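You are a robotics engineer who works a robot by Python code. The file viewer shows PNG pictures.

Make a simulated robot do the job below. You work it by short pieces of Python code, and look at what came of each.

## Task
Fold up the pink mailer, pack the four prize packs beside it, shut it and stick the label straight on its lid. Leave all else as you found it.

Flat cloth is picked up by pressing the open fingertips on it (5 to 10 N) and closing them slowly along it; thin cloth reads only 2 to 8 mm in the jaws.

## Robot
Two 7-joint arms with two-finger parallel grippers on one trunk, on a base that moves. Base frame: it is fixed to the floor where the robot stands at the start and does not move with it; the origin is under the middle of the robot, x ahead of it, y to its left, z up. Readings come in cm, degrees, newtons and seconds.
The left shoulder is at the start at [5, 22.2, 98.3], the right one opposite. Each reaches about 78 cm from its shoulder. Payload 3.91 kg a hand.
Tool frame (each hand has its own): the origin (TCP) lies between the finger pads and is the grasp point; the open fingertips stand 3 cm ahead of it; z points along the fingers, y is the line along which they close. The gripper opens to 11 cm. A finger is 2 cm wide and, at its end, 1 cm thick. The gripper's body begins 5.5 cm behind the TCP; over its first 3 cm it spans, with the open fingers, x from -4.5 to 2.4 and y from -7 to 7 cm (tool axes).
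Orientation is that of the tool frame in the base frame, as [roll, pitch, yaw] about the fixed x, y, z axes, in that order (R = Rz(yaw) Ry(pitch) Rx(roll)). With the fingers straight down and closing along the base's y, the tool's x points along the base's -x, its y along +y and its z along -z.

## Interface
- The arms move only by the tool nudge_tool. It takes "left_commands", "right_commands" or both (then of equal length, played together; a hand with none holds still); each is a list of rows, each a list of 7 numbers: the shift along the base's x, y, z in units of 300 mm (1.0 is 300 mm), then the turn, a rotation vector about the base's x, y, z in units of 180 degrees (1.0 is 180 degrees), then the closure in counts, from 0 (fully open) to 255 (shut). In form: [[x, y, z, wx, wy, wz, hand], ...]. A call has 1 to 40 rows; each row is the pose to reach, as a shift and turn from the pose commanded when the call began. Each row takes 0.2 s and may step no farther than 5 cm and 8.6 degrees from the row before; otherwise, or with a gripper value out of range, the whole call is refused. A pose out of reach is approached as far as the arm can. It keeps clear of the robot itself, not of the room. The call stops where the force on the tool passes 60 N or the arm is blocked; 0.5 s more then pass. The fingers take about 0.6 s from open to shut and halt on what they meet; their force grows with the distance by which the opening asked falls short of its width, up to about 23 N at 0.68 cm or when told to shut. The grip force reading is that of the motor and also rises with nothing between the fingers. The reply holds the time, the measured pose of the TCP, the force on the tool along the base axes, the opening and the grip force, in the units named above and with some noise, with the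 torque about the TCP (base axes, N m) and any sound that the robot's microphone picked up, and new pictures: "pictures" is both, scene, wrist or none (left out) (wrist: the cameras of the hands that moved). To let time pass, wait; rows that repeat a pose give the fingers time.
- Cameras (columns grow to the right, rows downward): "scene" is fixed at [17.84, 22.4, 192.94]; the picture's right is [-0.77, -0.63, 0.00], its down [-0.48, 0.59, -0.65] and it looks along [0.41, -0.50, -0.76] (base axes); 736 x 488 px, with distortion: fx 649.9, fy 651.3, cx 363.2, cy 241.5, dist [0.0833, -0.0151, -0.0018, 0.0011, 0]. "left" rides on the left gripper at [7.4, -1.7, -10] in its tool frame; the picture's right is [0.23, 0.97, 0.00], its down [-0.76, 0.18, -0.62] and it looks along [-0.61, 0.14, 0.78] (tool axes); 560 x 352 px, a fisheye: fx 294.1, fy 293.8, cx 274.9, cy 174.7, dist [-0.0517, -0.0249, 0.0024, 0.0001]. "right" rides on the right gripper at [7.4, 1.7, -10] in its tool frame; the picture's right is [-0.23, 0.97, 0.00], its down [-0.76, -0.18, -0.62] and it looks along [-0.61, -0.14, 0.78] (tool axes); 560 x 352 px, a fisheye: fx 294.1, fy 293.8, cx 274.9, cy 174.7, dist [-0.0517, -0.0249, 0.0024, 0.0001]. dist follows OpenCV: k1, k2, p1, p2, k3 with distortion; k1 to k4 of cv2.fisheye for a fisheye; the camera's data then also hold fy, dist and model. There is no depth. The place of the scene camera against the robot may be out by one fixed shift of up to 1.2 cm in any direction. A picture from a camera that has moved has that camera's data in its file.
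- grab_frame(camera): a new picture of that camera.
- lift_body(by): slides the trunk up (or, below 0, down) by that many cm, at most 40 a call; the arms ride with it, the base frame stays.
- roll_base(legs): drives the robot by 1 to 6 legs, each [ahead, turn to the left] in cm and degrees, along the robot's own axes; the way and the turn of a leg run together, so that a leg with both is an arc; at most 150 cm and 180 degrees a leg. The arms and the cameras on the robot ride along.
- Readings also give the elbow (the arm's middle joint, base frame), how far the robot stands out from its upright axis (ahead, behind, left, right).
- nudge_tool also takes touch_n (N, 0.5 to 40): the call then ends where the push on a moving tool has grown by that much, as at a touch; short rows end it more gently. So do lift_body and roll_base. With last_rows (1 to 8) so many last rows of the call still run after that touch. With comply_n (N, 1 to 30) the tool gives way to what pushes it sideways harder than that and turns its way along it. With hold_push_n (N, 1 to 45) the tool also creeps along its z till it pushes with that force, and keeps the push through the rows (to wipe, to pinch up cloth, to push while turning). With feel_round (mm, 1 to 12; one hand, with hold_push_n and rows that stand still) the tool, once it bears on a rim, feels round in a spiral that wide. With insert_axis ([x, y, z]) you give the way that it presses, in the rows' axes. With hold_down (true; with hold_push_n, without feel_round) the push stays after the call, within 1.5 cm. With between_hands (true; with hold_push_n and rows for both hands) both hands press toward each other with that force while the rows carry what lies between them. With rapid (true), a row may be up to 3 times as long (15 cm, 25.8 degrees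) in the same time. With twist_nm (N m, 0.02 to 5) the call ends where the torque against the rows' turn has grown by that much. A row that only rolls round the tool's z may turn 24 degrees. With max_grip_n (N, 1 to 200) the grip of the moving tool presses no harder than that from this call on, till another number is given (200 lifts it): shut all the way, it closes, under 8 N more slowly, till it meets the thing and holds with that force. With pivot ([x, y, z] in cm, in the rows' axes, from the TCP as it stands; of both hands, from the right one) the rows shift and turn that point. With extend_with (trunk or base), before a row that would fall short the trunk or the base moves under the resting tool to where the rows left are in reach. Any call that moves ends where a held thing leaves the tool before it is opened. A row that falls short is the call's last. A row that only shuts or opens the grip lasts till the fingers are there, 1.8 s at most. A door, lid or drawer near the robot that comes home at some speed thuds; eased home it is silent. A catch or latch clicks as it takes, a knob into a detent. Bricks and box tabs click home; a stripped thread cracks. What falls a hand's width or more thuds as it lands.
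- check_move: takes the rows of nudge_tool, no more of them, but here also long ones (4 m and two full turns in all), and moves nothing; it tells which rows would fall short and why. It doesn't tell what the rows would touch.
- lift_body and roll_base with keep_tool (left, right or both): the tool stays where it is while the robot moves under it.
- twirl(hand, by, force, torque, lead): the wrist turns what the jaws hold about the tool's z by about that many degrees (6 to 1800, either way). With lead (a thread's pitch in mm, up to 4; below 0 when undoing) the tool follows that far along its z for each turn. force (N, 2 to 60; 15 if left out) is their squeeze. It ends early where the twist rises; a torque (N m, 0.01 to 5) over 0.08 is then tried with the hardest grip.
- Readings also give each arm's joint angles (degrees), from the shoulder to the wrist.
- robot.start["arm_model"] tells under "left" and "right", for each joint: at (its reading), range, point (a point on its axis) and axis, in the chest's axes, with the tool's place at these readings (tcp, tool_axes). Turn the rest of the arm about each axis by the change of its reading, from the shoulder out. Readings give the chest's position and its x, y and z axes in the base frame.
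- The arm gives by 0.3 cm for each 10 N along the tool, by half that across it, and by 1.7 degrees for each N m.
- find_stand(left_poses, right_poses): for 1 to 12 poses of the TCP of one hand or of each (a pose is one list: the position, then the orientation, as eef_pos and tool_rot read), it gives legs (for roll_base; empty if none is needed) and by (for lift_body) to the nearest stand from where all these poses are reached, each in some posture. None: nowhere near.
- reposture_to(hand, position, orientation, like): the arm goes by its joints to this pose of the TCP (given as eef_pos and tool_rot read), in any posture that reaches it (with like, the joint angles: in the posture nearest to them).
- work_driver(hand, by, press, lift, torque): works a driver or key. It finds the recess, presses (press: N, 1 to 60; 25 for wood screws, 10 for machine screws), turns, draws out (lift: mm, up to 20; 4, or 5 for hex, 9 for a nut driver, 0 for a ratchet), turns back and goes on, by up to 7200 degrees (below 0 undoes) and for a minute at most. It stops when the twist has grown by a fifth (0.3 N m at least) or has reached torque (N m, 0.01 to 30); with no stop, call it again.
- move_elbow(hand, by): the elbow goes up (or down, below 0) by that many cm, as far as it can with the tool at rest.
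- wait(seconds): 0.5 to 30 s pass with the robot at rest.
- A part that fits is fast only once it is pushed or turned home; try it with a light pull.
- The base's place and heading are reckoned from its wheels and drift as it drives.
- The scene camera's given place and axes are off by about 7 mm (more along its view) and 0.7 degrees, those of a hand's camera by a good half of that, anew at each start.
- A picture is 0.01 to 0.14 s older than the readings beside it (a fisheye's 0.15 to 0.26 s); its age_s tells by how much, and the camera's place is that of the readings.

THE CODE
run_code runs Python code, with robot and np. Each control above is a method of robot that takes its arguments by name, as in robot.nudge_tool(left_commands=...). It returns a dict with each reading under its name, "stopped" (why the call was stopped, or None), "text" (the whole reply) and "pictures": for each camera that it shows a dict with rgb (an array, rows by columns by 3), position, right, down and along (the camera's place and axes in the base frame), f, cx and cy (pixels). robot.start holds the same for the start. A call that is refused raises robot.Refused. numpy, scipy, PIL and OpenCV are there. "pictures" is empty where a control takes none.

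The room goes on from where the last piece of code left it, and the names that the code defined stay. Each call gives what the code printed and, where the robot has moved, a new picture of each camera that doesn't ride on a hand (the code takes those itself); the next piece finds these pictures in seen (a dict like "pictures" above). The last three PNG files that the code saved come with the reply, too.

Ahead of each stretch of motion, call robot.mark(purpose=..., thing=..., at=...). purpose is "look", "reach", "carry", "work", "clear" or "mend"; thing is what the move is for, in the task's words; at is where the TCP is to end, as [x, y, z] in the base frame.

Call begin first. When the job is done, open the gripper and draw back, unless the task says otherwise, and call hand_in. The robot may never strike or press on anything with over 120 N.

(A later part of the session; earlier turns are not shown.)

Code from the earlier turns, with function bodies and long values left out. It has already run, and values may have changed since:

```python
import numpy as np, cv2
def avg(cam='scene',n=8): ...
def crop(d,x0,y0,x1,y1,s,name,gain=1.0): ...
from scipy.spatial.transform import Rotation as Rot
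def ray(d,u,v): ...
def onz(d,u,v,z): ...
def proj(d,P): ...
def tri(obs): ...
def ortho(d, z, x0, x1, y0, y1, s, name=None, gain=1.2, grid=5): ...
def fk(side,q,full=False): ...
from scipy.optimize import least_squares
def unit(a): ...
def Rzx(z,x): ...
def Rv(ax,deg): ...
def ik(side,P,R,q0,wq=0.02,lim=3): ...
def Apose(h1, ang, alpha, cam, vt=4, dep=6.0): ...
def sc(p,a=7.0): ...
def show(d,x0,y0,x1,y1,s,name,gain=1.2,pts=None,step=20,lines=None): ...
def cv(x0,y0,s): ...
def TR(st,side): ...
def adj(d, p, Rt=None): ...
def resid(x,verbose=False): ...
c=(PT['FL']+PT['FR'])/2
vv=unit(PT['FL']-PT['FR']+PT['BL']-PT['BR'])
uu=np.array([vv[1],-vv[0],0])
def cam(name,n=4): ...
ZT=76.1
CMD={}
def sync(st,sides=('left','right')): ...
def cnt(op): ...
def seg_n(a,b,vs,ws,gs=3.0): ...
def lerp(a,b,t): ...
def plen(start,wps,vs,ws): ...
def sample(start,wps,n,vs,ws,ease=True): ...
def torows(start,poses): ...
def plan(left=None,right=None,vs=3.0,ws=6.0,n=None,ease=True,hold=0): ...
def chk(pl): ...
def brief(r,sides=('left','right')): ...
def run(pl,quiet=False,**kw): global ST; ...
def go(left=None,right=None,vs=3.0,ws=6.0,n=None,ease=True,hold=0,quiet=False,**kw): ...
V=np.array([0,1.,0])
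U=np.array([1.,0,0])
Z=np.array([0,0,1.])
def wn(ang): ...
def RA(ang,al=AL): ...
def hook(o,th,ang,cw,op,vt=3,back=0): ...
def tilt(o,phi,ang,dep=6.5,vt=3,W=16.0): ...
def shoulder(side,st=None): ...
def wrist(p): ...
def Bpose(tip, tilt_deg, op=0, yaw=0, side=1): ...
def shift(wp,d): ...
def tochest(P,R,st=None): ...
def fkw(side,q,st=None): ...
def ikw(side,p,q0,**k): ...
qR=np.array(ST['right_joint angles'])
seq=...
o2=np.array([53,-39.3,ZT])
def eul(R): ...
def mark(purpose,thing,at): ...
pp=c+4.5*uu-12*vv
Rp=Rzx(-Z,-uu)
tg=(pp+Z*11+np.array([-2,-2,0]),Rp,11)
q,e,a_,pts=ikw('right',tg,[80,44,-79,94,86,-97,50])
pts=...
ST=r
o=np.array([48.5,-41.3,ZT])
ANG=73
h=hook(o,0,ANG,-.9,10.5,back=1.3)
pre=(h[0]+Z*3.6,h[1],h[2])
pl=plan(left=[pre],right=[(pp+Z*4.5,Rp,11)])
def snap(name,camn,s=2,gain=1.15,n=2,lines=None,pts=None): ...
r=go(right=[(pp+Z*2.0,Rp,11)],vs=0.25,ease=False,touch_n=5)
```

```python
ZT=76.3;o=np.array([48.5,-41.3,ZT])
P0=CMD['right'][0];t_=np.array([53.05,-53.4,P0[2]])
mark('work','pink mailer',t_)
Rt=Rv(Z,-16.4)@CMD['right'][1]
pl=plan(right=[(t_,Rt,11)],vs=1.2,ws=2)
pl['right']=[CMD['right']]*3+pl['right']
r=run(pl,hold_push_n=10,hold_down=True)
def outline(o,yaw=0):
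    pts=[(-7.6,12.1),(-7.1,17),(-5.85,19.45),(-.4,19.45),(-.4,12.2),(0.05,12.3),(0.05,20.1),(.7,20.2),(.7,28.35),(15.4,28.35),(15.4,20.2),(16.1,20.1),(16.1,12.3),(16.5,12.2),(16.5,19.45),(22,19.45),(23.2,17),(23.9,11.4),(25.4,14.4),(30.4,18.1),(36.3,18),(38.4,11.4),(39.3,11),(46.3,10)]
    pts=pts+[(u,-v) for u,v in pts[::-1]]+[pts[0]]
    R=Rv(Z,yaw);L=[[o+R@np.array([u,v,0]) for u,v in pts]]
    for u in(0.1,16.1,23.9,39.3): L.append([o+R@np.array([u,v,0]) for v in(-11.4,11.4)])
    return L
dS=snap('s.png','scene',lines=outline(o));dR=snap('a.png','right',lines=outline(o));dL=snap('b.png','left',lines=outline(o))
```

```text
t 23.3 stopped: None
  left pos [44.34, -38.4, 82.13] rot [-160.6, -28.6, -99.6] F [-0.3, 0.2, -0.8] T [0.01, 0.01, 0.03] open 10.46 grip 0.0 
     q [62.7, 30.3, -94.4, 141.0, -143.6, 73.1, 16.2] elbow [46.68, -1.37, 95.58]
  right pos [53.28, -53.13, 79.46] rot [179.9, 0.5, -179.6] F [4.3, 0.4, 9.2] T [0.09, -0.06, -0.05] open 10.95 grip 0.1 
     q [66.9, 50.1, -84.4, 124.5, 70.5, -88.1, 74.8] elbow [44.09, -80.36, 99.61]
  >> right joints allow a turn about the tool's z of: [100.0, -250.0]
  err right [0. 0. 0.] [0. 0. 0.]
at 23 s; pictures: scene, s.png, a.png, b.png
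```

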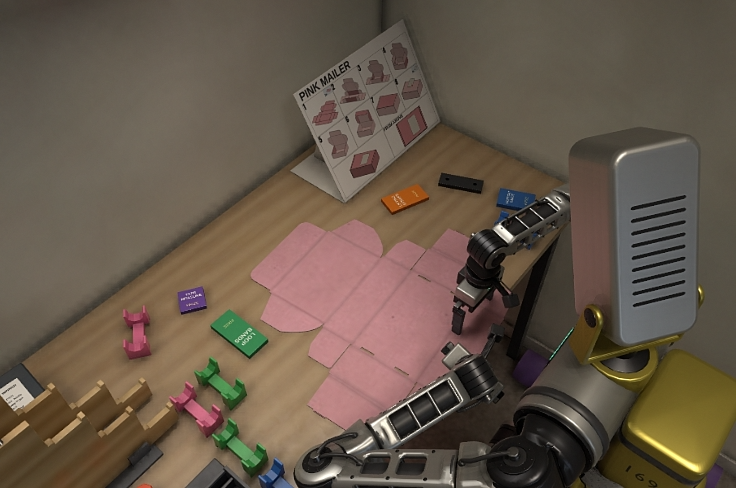

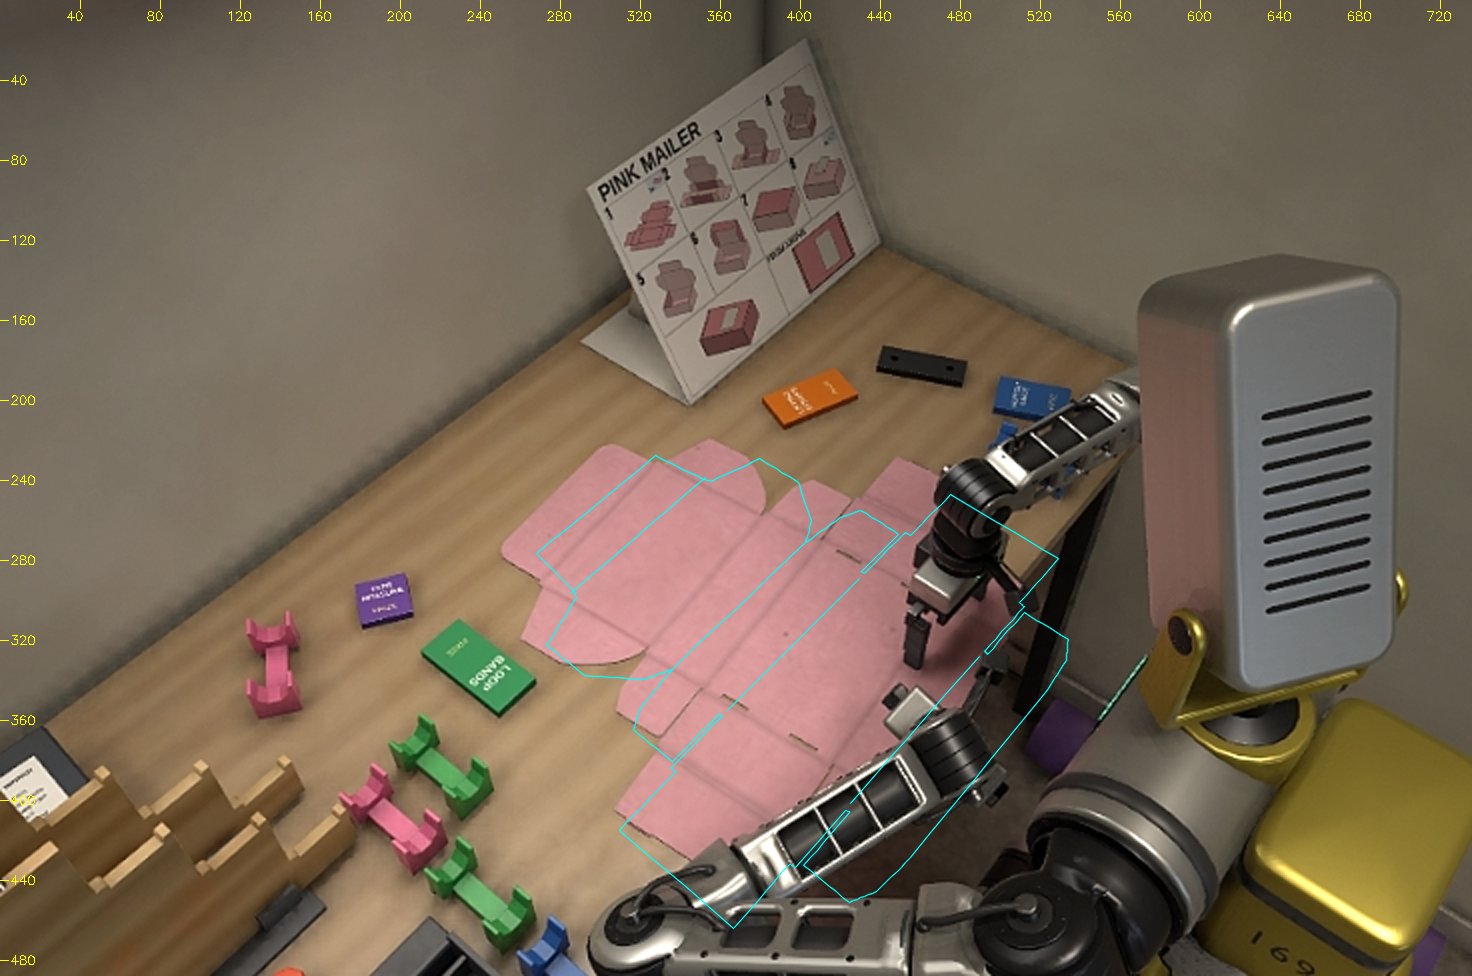

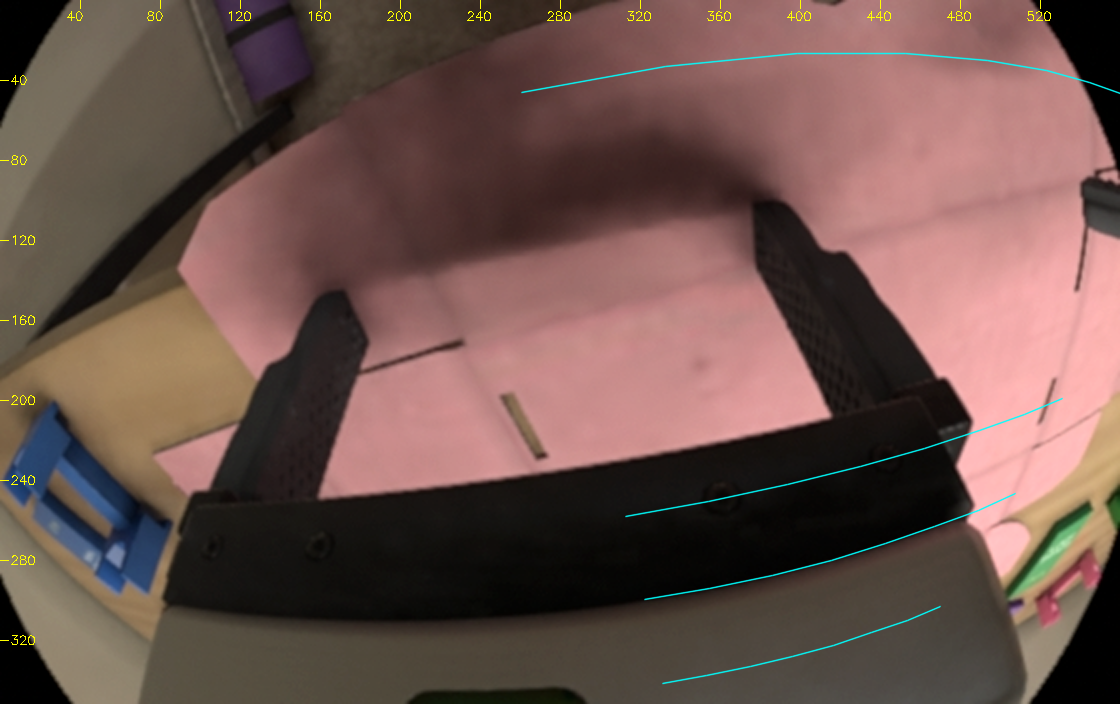

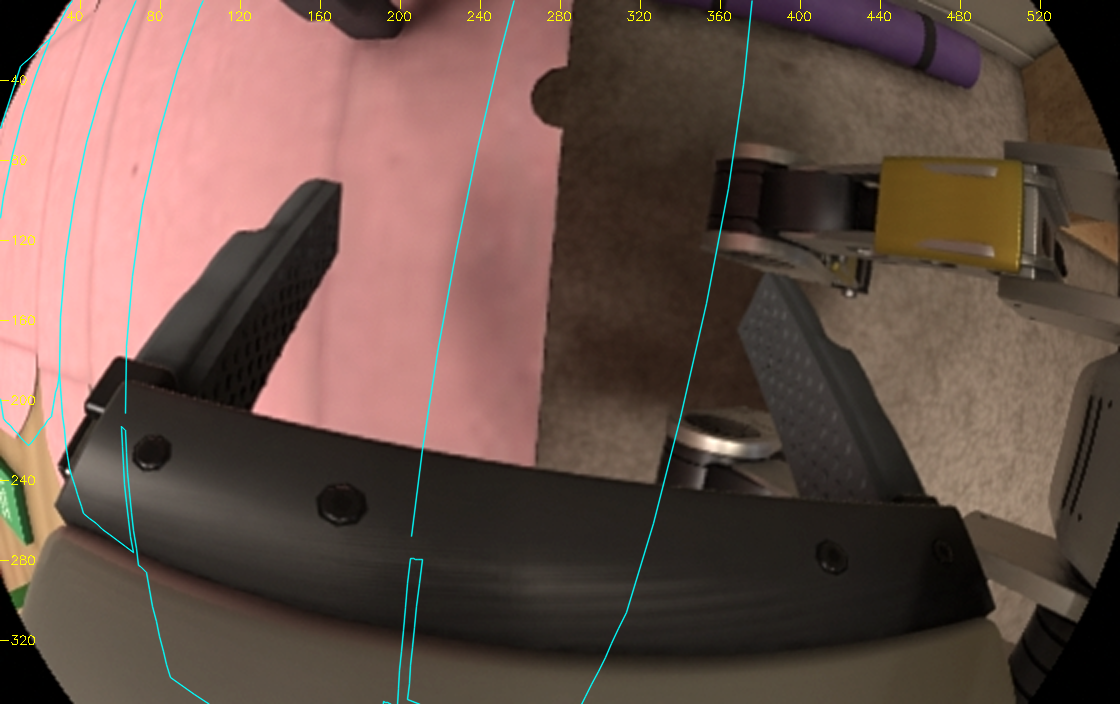

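```python
a1=cv(0,0,2)
def fitpose(obs,o0,yaw0=0,z=None):
    def f(x):
        R=Rv(Z,x[2]);oo=np.array([x[0],x[1],ZT if z is None else z]);res=[]
        for d,uvp,px in obs: res+=list((proj(d,oo+R@np.array([*uvp,0][:3]))[0]-np.array(px)))
        return res
    s=least_squares(f,[o0[0],o0[1],yaw0]);print('fit',s.x.round(2),'res',np.round(s.fun,1).tolist());return s.x
obsR=[(dR,(0,-12.12),a1(463,343)),(dR,(3.87,-11.71),a1(524,426)),(dR,(3.87,11.67),a1(1082,257)),(dR,(12.27,11.67),a1(1047,400)),(dR,(0.66,-28.36),a1(153,454)),(dR,(-5.89,-19.42),a1(178,268))]
obsL=[(dL,(-7.6,-1.03),a1(567,67)),(dL,(-7.6,1.07),a1(563,128)),(dL,(12.52,1.33),a1(135,170))]
obsS=[(dS,(12.52,1.33),a1(786,634)),(dS,(3.87,11.67),a1(803,742)),(dS,(12.27,11.67),a1(734,703)),(dS,(12.22,-11.72),a1(849,556))]
fitpose(obsR,o);fitpose(obsS,o,z=76.1);fitpose(obsL,o);xx=fitpose(obsR+obsL+obsS,o)
print(robot.wait(seconds=0.5)['text']) if False else None
```

```text
fit [ 53.7  -44.02   6.89] res [-0.0, 0.7, 1.0, 1.9, 2.3, 0.3, 2.1, 0.7, -2.0, 1.1, -2.1, -0.8]
fit [ 53.88 -44.24   6.73] res [-0.2, -0.2, -0.1, 0.2, 0.3, -0.3, -0.1, 0.3]
fit [ 53.73 -44.09   6.78] res [0.3, -0.1, -0.2, 0.1, -0.5, -0.0]
fit [ 53.72 -44.05   6.86] res [-0.4, 1.0, 0.6, 2.1, 2.1, 0.6, 1.8, 1.0, -2.1, 1.1, -2.3, -0.6, 0.4, 0.2, -0.1, 0.4, -0.5, 0.5, -0.2, 0.3, 0.1, 0.9, 0.4, 0.4, -0.1, 0.6]
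at 23 s; pictures: none, as the robot has not moved
```

```python
def xf(p,o,yaw):
    R=Rv(Z,yaw);return (o+R@(p[0]-o),R@p[1],p[2])
oB=np.array([53.72,-44.07,ZT]);yB=6.85
ANG=68
H=lambda *a,**k: xf(hook(oB,*a,**k),oB,yB)
h0=H(0,ANG,-.6,10.0,back=1.0,vt=4);print(h0[0])
hk=[h0,H(0,ANG,-.6,10,vt=4),H(35,ANG,-.6,5,vt=4),H(ANG,ANG,1.2,1,vt=4)]
for x0,y0 in ((41.5,-42),(42.5,-42),(41.5,-44)):
    o=np.array([x0,y0,ZT])
    wp=hk+[tilt(o,0,90,vt=4),tilt(o,15,90,vt=4),tilt(o,35,90,vt=4),tilt(o,70,96,vt=4),tilt(o,100,106,vt=4),tilt(o,115,113,vt=4),tilt(o,128,120,vt=4)]
    print(x0,y0,[round(float(np.linalg.norm(wrist(p)-shoulder('left'))),1) for p in wp])
    chk({'left':wp})
```

```text
[ 48.98468814 -40.61008522  78.72934328]
41.5 -42 [28.5, 29.1, 27.0, 28.3, 24.2, 23.5, 25.0, 34.5, 45.7, 51.8, 57.1]
every row is in reach
42.5 -42 [28.5, 29.1, 27.0, 28.3, 24.9, 24.3, 25.8, 35.4, 46.7, 52.8, 58.1]
every row is in reach
41.5 -44 [28.5, 29.1, 27.0, 28.3, 25.3, 24.7, 26.1, 35.3, 46.4, 52.4, 57.6]
every row is in reach
at 23 s; pictures: scene
```

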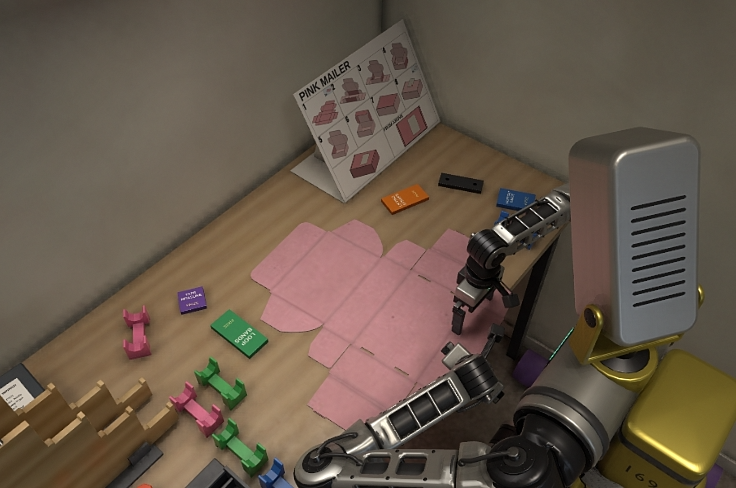

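```python
RB=Rv(Z,yB);pb=oB+RB@np.array([4.5,-12,0]);RBt=Rzx(-Z,-RB@U)
cur=CMD['right']
mark('reach','pink mailer front wall',H(0,ANG,-.6,10,vt=4)[0])
h0=H(0,ANG,-.6,10.0,back=0.6,vt=4)
r=go(left=[h0],right=[(cur[0]+[0.5,0,1.3],cur[1],11),(pb+Z*4.2,RBt,11),(pb+Z*3.45,RBt,11)],vs=1.5,quiet=True)
r=go(right=[CMD['right']],n=5,hold_push_n=12,hold_down=True)
dL=snap('b.png','left',lines=outline(oB,yB)[1:]+[[oB+RB@np.array([-7.6,v,0]) for v in(-4,12)]])
r=robot.wait(seconds=1);brief(r);FL0=np.array(r['left_wrist_force']);TL0=np.array(r['left_ft_torque'])
```

```text
err right [-0.26 -0.26 -0.38] [-0.1  0.7 -0.1]
t 26.2 stopped: None
  left pos [49.15, -40.78, 78.62] rot [-154.7, -27.4, -95.6] F [0.3, -0.1, 0.2] T [0.0, 0.01, -0.03] open 10.07 grip 0.1 
     q [58.8, 25.3, -95.8, 129.3, -154.0, 72.1, 17.9] elbow [47.14, -3.69, 93.06]
  right pos [59.36, -55.71, 79.36] rot [-180.0, -0.6, -173.3] F [-3.1, -2.9, 10.7] T [0.21, 0.05, 0.13] open 11.0 grip 0.0 
     q [68.8, 49.2, -82.5, 110.8, 74.5, -87.1, 55.7] elbow [44.59, -80.18, 100.37]
  >> right joints allow a turn about the tool's z of: [120.0, -230.0]
  err right [0. 0. 0.] [0. 0. 0.]
t 27.2 stopped: None
  left pos [49.15, -40.78, 78.65] rot [-154.7, -27.4, -95.6] F [-0.1, -0.2, 0.0] T [0.0, -0.01, -0.01] open 10.07 grip 0.1 
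     q [58.9, 25.3, -95.8, 129.3, -154.0, 72.1, 17.9] elbow [47.14, -3.69, 93.06]
  right pos [59.36, -55.71, 79.36] rot [180.0, -0.4, -173.4] F [-3.1, -2.4, 10.9] T [0.18, 0.06, 0.06] open 11.0 grip 0.0 
     q [68.8, 49.2, -82.5, 110.8, 74.4, -87.0, 55.7] elbow [44.59, -80.18, 100.37]
at 27 s; pictures: scene, b.png
```

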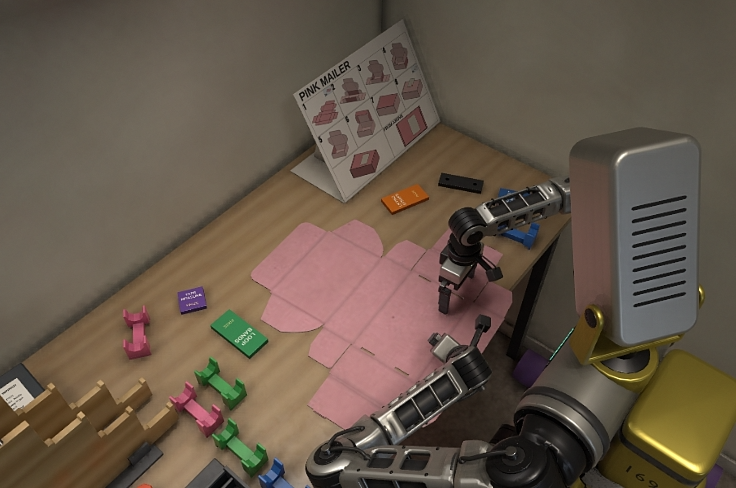

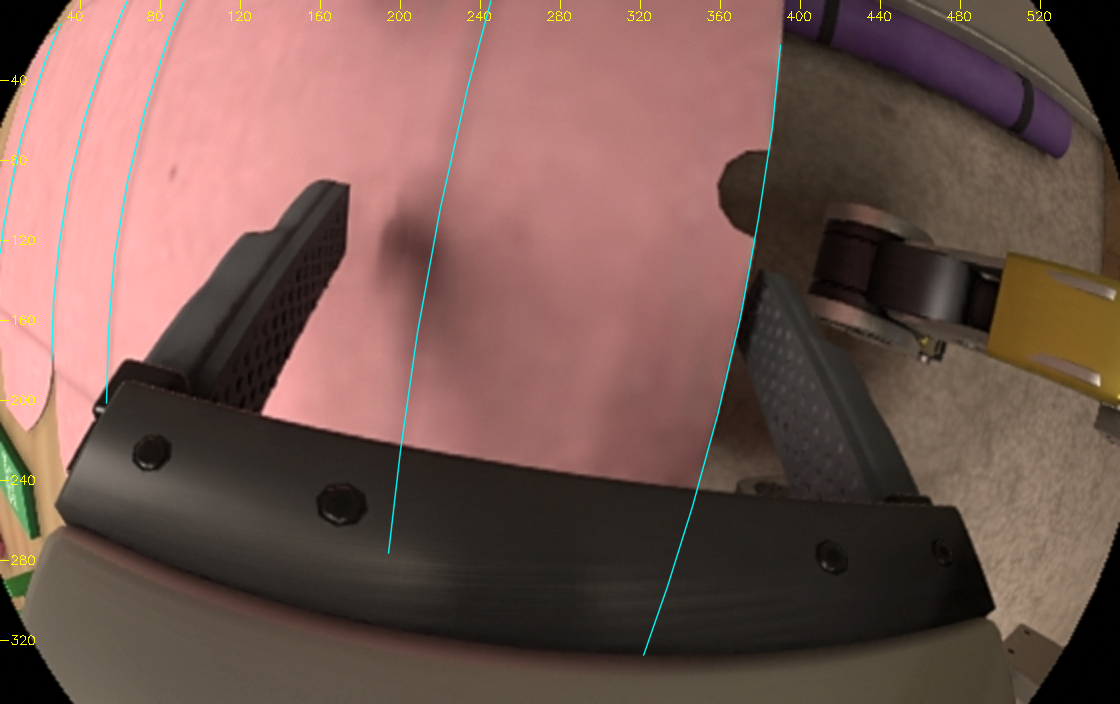

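```python
mark('work','pink mailer front wall',H(ANG,ANG,1.2,0,vt=4)[0])
wp=[H(0,ANG,-.6,10,vt=4,back=0.05)]+[H(t,ANG,-.6,10-5.5*t/45,vt=4) for t in (5,10,15,20,25,30,35,40,45)]
r=go(left=wp,vs=0.8,hold=3)
dL=snap('b.png','left');dR=snap('a.png','right')
```

```text
t 29.5 stopped: None
  left pos [49.52, -40.69, 82.95] rot [-155.2, -27.5, -95.2] F [-4.3, -0.5, -1.8] T [0.05, 0.03, -0.11] open 4.6 grip 1.9 
     q [64.2, 24.7, -91.4, 133.0, -145.6, 76.3, 18.5] elbow [48.37, -3.99, 95.61]
  right pos [59.68, -55.71, 79.32] rot [180.0, 0.0, -173.9] F [2.8, 1.5, 11.5] T [0.14, -0.07, -0.18] open 11.0 grip 0.0 
     q [68.6, 49.1, -82.5, 110.5, 73.9, -86.6, 56.1] elbow [44.53, -80.19, 100.74]
  >> left joints allow a turn about the tool's z of: [270.0, -190.0]
  err left [-0.17 -0.16 -0.19] [0.1 0.2 0.1]
at 30 s; pictures: scene, b.png, a.png
```

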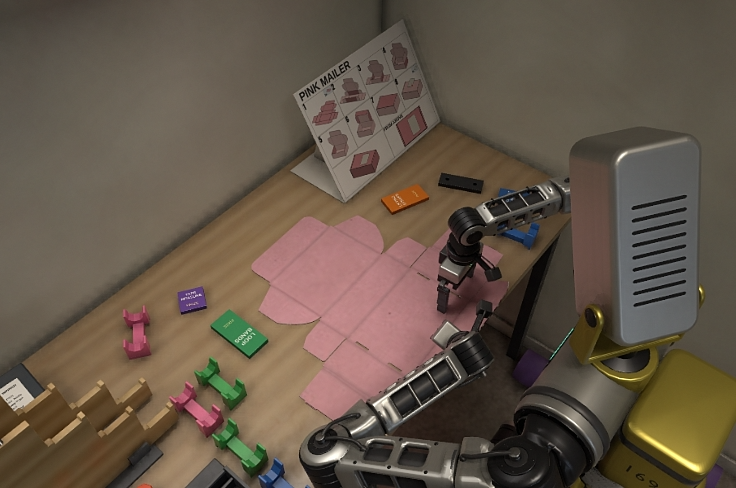

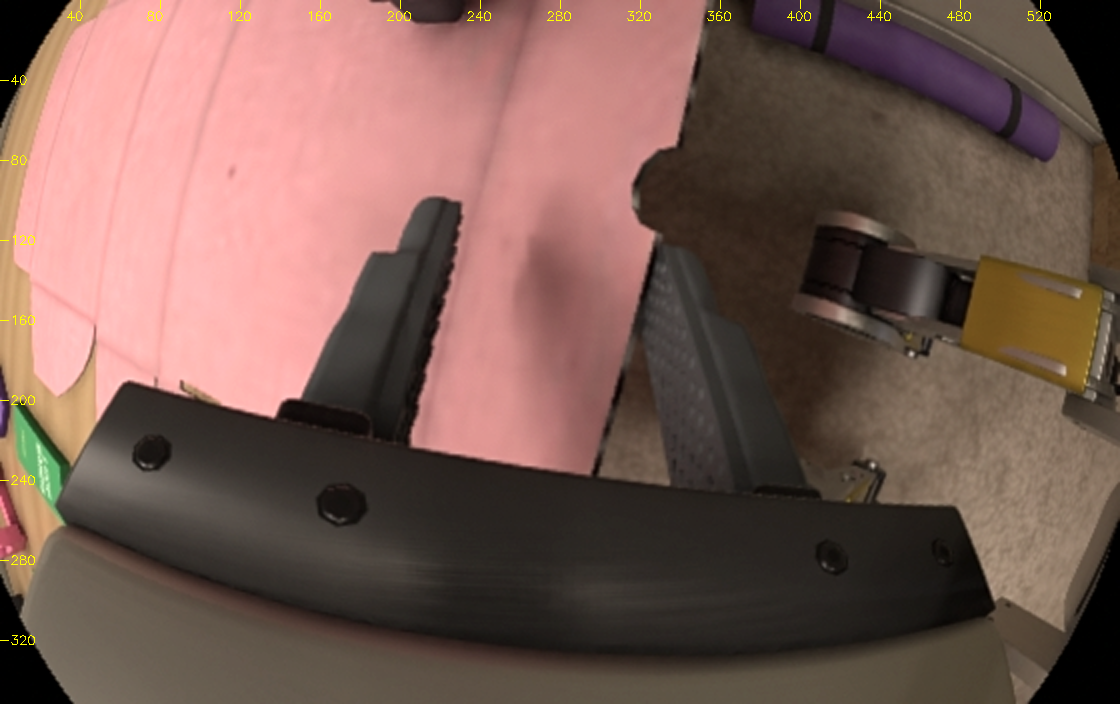

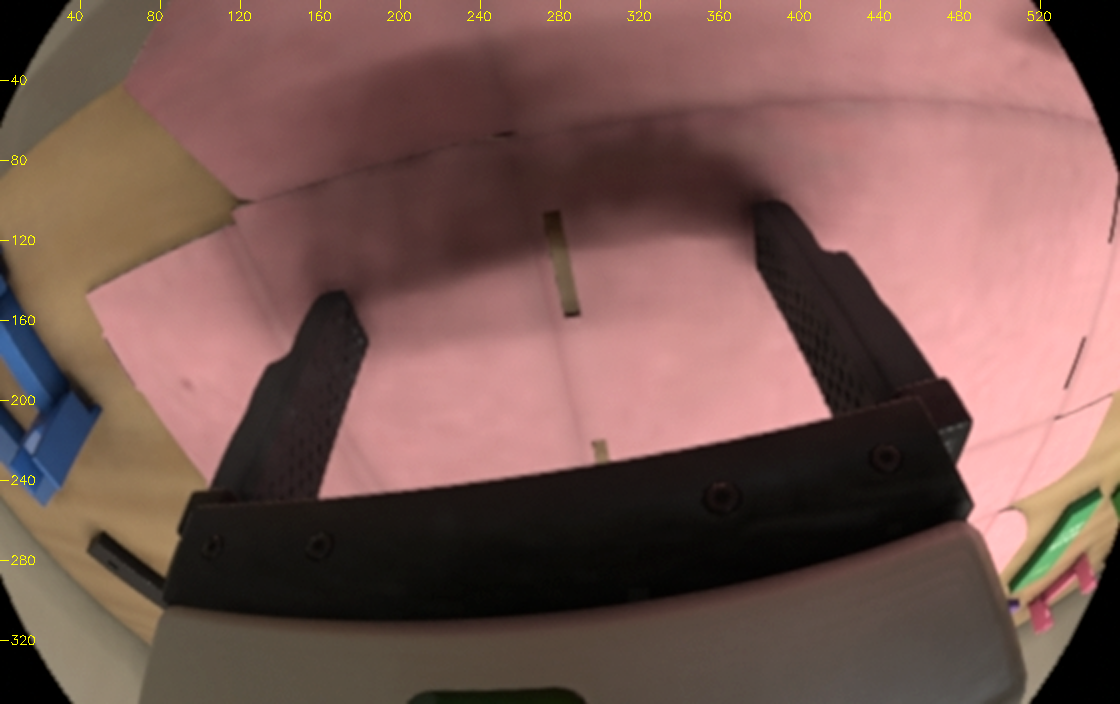

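```python
dS=cam('scene')
obsR=[(dR,(3.87,-11.71),a1(562,263)),(dR,(12.27,11.67),a1(1076,363)),(dR,(0.66,-28.36),a1(87,293))]
obsL=[(dL,(12.52,1.33),a1(232,172))]
xx=fitpose(obsR+obsL,oB,yB)
oB=np.array([xx[0],xx[1],ZT]);yB=xx[2];RB=Rv(Z,yB)
def fa(x):
    w=wn(x[0])[0];return np.concatenate([proj(dL,oB+RB@(U*.1+7.7*w+V*v))[0]-np.array(px) for v,px in((-1.03,a1(680,147)),(1.07,a1(657,233)))])
s=least_squares(fa,[40]);print(s.x,s.fun.round(1))
P,R=TR(ST,'left');print('TCP in blank',RB.T@(P-oB))
show(dS,220,190,540,460,4,'s.png',lines=[proj(dS,l) for l in outline(oB-[0,0,.2],yB)])
```

```text
fit [ 54.7  -43.95   4.32] res [0.8, 1.1, 1.8, -0.1, -2.9, 0.1, -0.1, -0.2]
[34.66601764] [-0.  -1.7  1.7 -2.2]
TCP in blank [-4.91998964  3.6413436   6.65      ]
at 30 s; pictures: s.png
```

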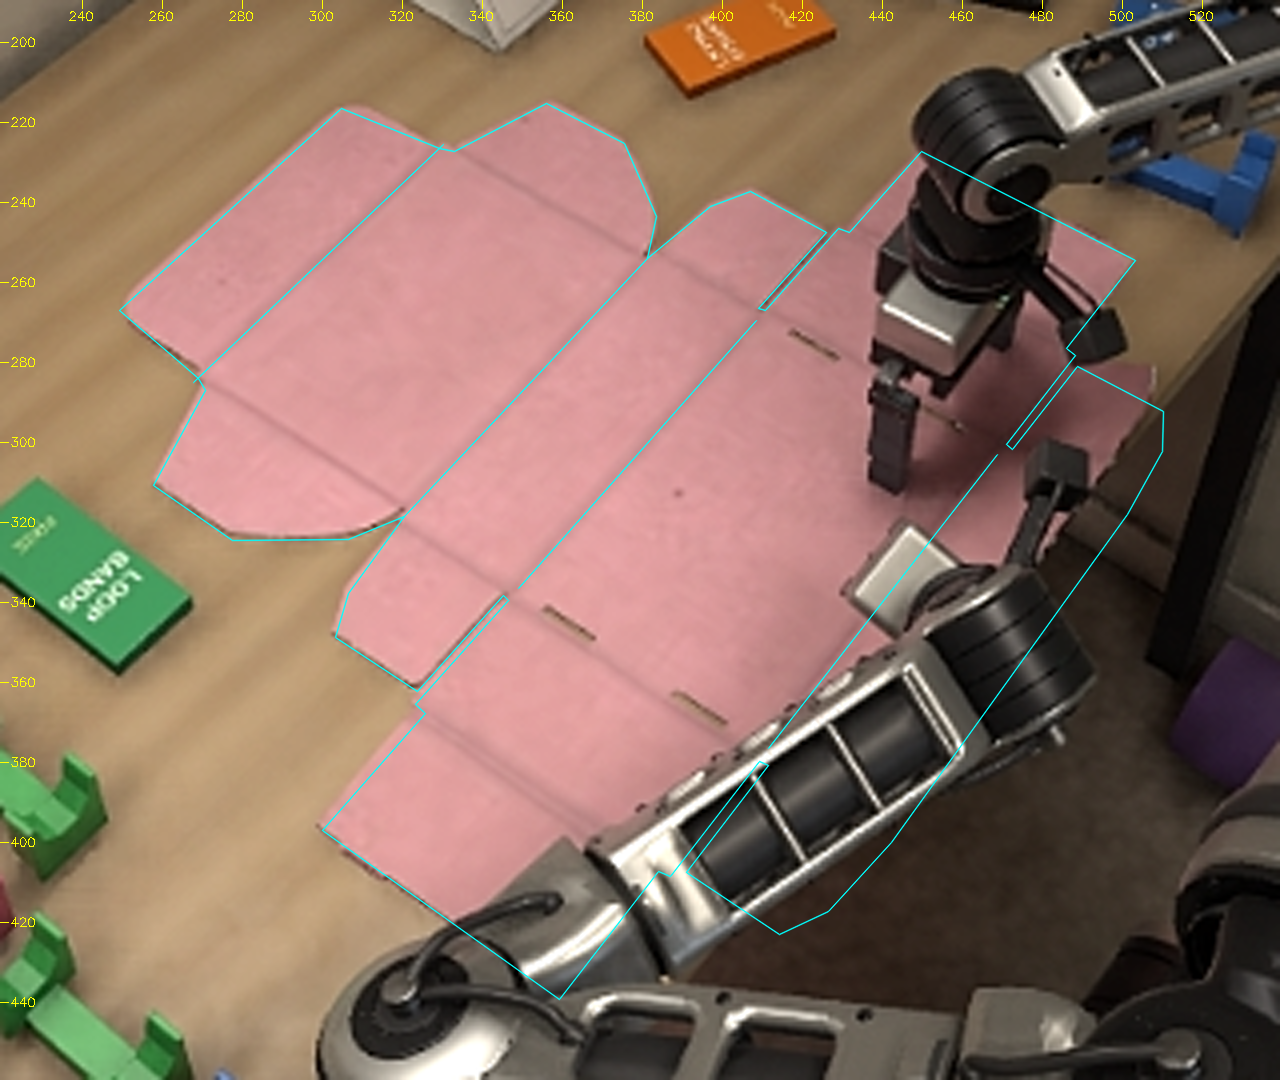

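```python
r=go(right=[CMD['right']],n=4,hold_push_n=30,hold_down=True,quiet=True)
H=lambda *a,**k: xf(hook(oB,*a,**k),oB,yB)
wp=[H(40,ANG,-1.5,4.3,vt=3.8),H(47,ANG,-1.3,3.8,vt=3.9),H(54,ANG,-1.0,3.2,vt=4),H(60,ANG,-.5,2.6,vt=4),H(65,ANG,0.3,2.2,vt=4),H(68,ANG,1.2,2.0,vt=4)]
r=go(left=wp,vs=0.7,hold=3)
dL=snap('b.png','left');dR=snap('a.png','right')
```

```text
t 32.4 stopped: None
  left pos [52.44, -40.31, 82.85] rot [-154.9, -27.6, -98.2] F [-3.9, 1.8, 0.3] T [-0.01, -0.03, 0.04] open 2.01 grip 1.4 
     q [65.8, 27.3, -90.1, 127.9, -141.0, 69.2, 10.7] elbow [48.15, -2.48, 96.88]
  right pos [59.69, -55.71, 79.3] rot [180.0, 0.1, -173.9] F [-0.2, -1.1, 30.4] T [0.13, 0.08, -0.24] open 11.0 grip 0.0 
     q [68.4, 49.0, -82.3, 110.3, 73.7, -86.5, 56.0] elbow [44.56, -80.0, 100.46]
  >> left joints allow a turn about the tool's z of: [260.0, -210.0]
  err left [-0.46 -0.23  0.15] [ 0.  -0.1 -0.3]
at 32 s; pictures: scene, b.png, a.png
```

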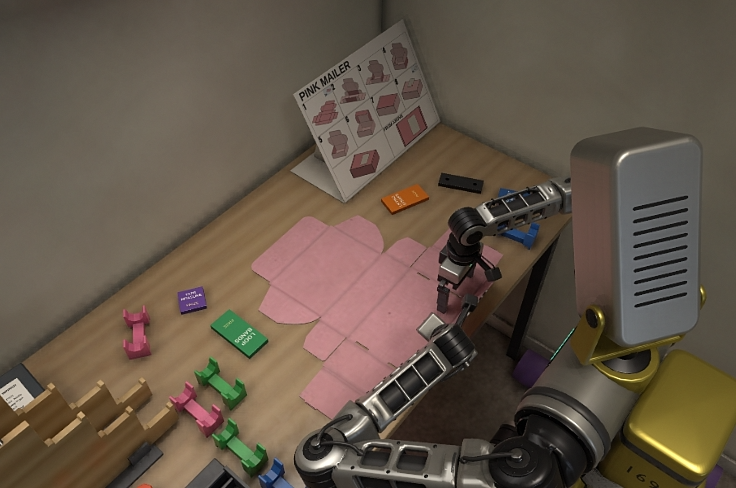

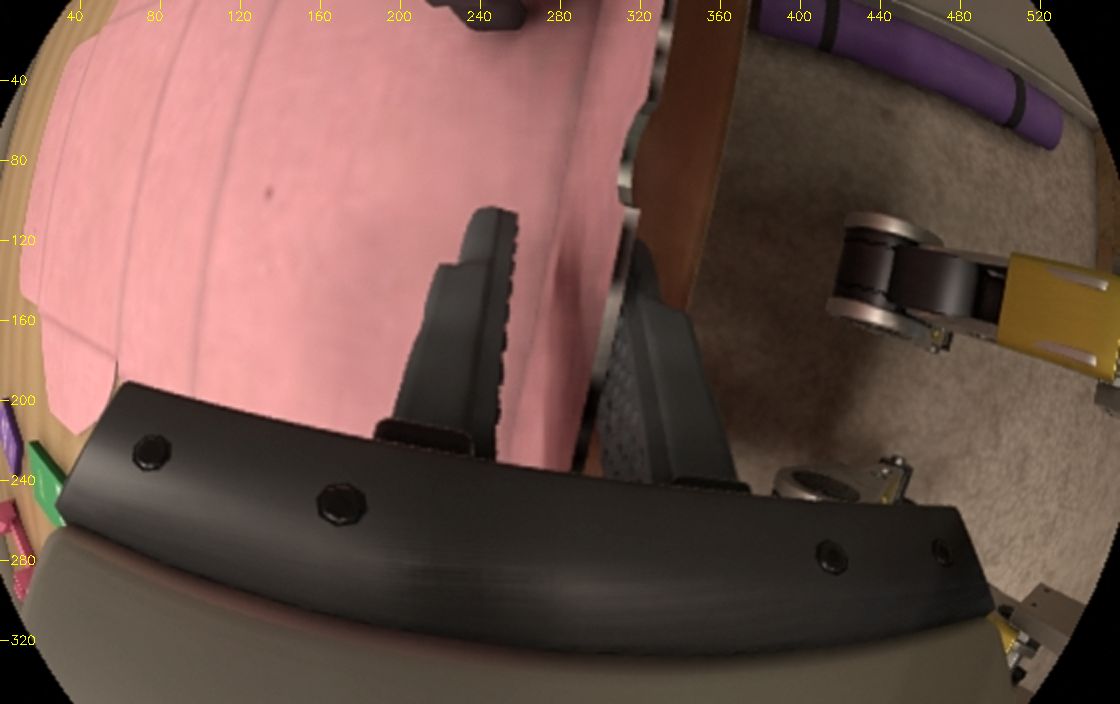

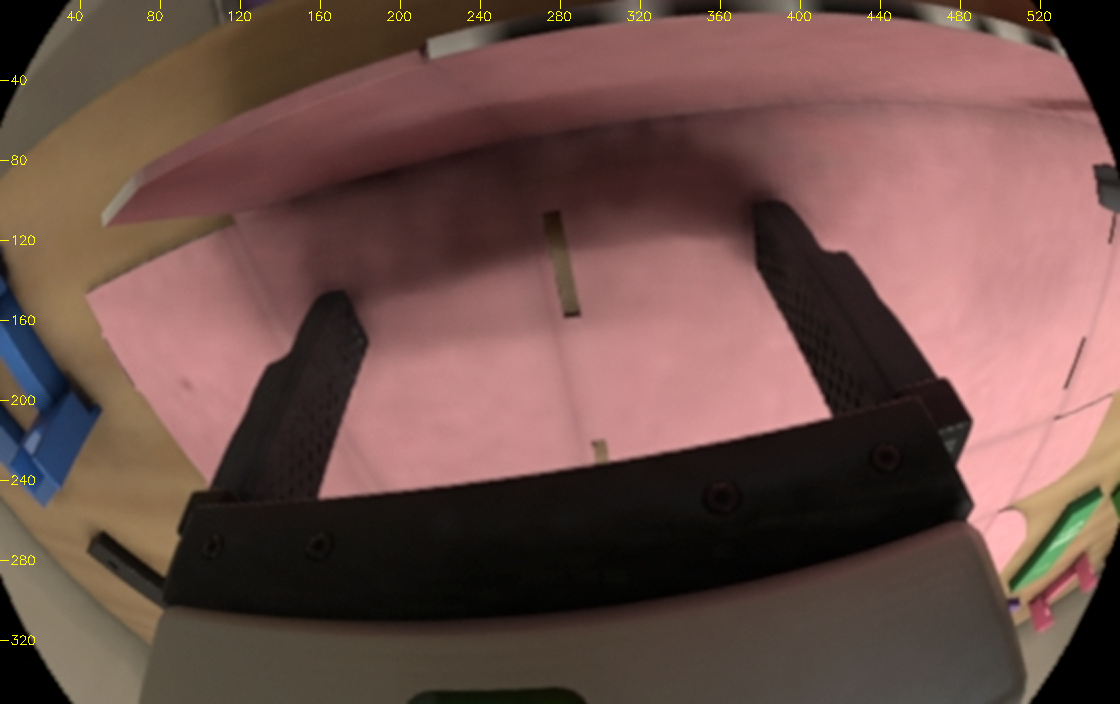

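```python
T=lambda phi,ang,**k: xf(tilt(oB,phi,ang,vt=4,**k),oB,yB)
def M1(r,h1,F0=np.array([0.1,0,0.1])):
    P,R=TR(r,'left');F=np.array(r['left_wrist_force'])-F0;Tq=np.array(r['left_ft_torque'])
    return (Tq+np.cross((P-h1)/100,F)).round(3)
p=T(0,68)
r=go(left=[p],n=4,hold=3)
print('moment about h1',M1(r,oB))
r=go(left=[T(0,a_) for a_ in (73,78,84,90)],ws=4,hold=4)
print('moment about h1',M1(r,oB))
dL=snap('b.png','left');dR=snap('a.png','right')
```

```text
t 33.9 stopped: None
  left pos [51.83, -40.33, 82.56] rot [-154.1, -27.7, -98.4] F [0.2, -0.8, 2.5] T [0.03, -0.3, -0.15] open 0.26 grip 22.8 
     q [64.9, 27.2, -90.6, 128.9, -143.2, 69.9, 11.7] elbow [48.11, -2.84, 96.36]
  right pos [59.69, -55.71, 79.3] rot [180.0, 0.1, -173.9] F [-1.6, -1.8, 30.7] T [0.1, 0.1, -0.22] open 11.0 grip 0.1 
     q [68.4, 49.0, -82.3, 110.3, 73.7, -86.5, 56.0] elbow [44.56, -80.0, 100.46]
  >> left joints allow a turn about the tool's z of: [260.0, -210.0]
  err left [-0.14 -0.18  0.23] [-0.2 -0.8 -0.1]
moment about h1 [ 0.167 -0.225 -0.131]
t 36.0 stopped: None
  left pos [54.49, -40.06, 83.19] rot [-178.9, -30.2, -86.4] F [1.8, -0.4, 3.8] T [0.03, -0.36, -0.01] open 0.26 grip 22.7 
     q [67.9, 27.8, -83.1, 114.6, -108.8, 64.6, -2.6] elbow [48.51, -2.42, 97.68]
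  right pos [59.69, -55.7, 79.3] rot [180.0, 0.1, -173.9] F [-2.1, -2.3, 30.7] T [0.12, 0.15, -0.22] open 11.0 grip 0.1 
     q [68.4, 49.0, -82.3, 110.3, 73.8, -86.6, 56.0] elbow [44.56, -80.0, 100.46]
  >> left joints allow a turn about the tool's z of: [170.0, -210.0]
  err left [ 0.09 -0.1   0.39] [-0.1 -1.  -0.2]
moment about h1 [ 0.202 -0.235 -0.075]
at 36 s; pictures: scene, b.png, a.png
```

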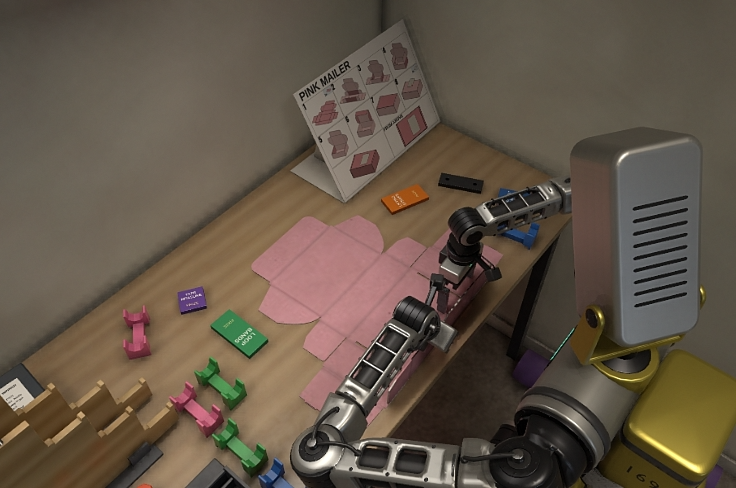

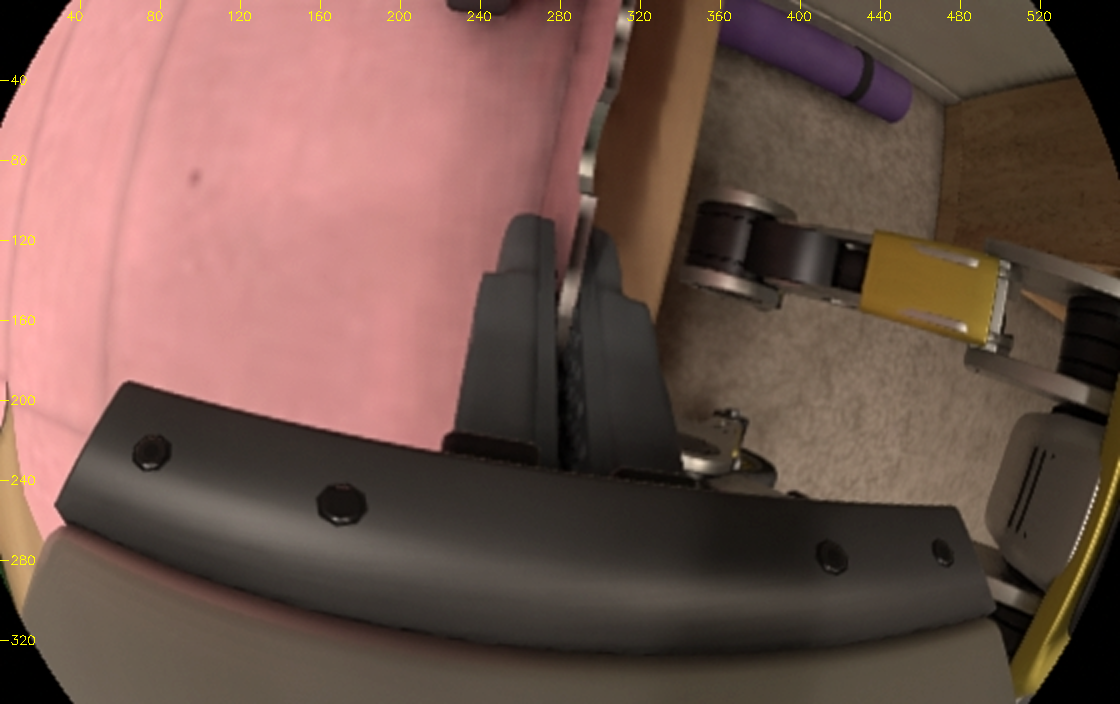

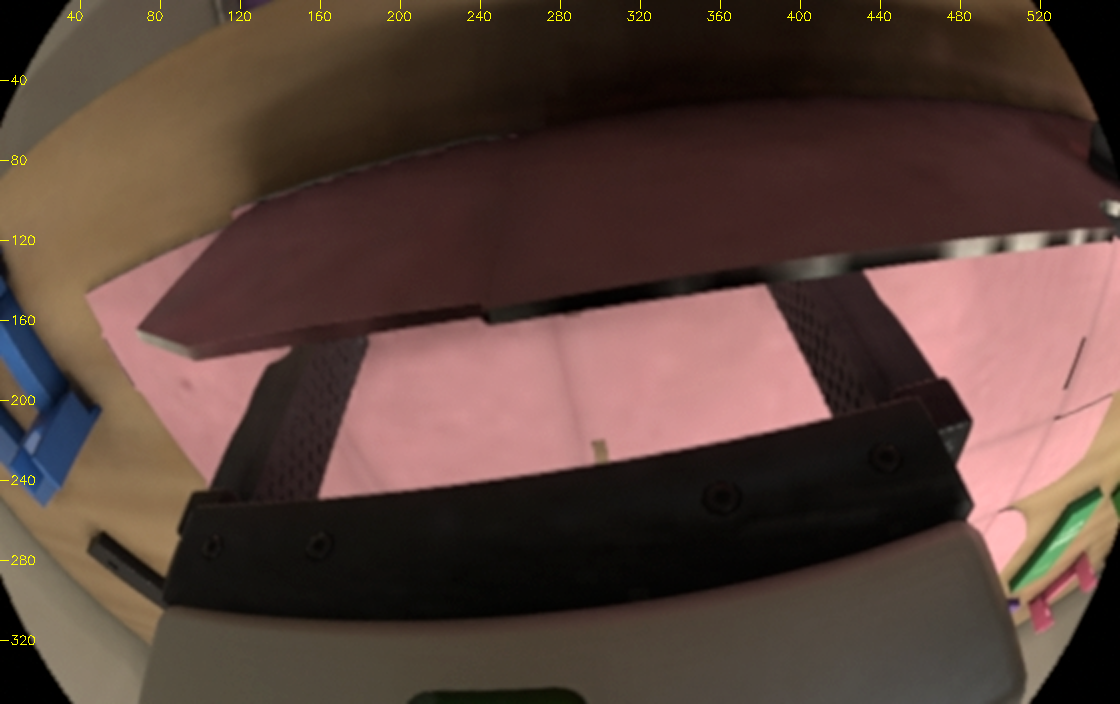

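```python
def Ahold(o,phi,ang,dep=6.85,vt=3.9):
    h1=o+U*16.1+16.0*wn(phi)[0];w,n=wn(ang)
    return (h1+w*dep-n*0.13+V*vt,RA(ang),0)
o=np.array([41.8,-42.0,ZT])
sync(ST,['right']);cur=CMD['right']
Bh=Bpose(o+[21.8,-8,0.67+1.2],42,yaw=39)
mark('carry','pink mailer',Ahold(o,0,90)[0])
pl=plan(left=[Ahold(o,0,90)],right=[(cur[0]+Z*2.5,cur[1],9),(Bh[0]+Z*1.5,Bh[1],0),Bh],vs=1.5,ws=6)
pl['left']=[CMD['left']]*2+pl['left'];pl['right']=pl['right']+[pl['right'][-1]]*2
print(len(pl['left']));k=chk(pl)
if 'every row' in k['text']:
    r=run(pl)
    print(M1(r,o+U*.1))
    dS=snap('s.png','scene',lines=outline(o-Z*.2));dR=snap('a.png','right',lines=outline(o)[1:]);dL=snap('b.png','left',lines=outline(o)[1:])
```

```text
17
every row is in reach
t 39.7 stopped: None
  left pos [42.13, -38.24, 83.16] rot [-178.2, -30.2, -90.3] F [7.7, -3.5, 3.6] T [0.18, -0.69, 0.27] open 0.29 grip 23.1 
     q [63.7, 31.8, -88.6, 139.2, -123.6, 69.8, 15.3] elbow [46.83, -0.49, 95.91]
  right pos [64.54, -51.49, 79.27] rot [-179.8, -43.4, 129.6] F [-3.3, -0.1, 6.6] T [0.11, 0.11, 0.02] open 0.0 grip 17.8 
     q [62.8, 36.0, -71.6, 68.9, 111.9, -90.9, 79.9] elbow [47.67, -74.8, 96.64]
  >> left joints allow a turn about the tool's z of: [260.0, -200.0]
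  >> right joints allow a turn about the tool's z of: [90.0, -250.0]
  err left [ 0.36 -0.14  0.01] [-0.2 -1.6  0.6]
  err right [-0.32  0.07 -1.13] [1.  1.  0.7]
[ 0.552 -0.177 -0.024]
at 40 s; pictures: scene, s.png, a.png, b.png
```

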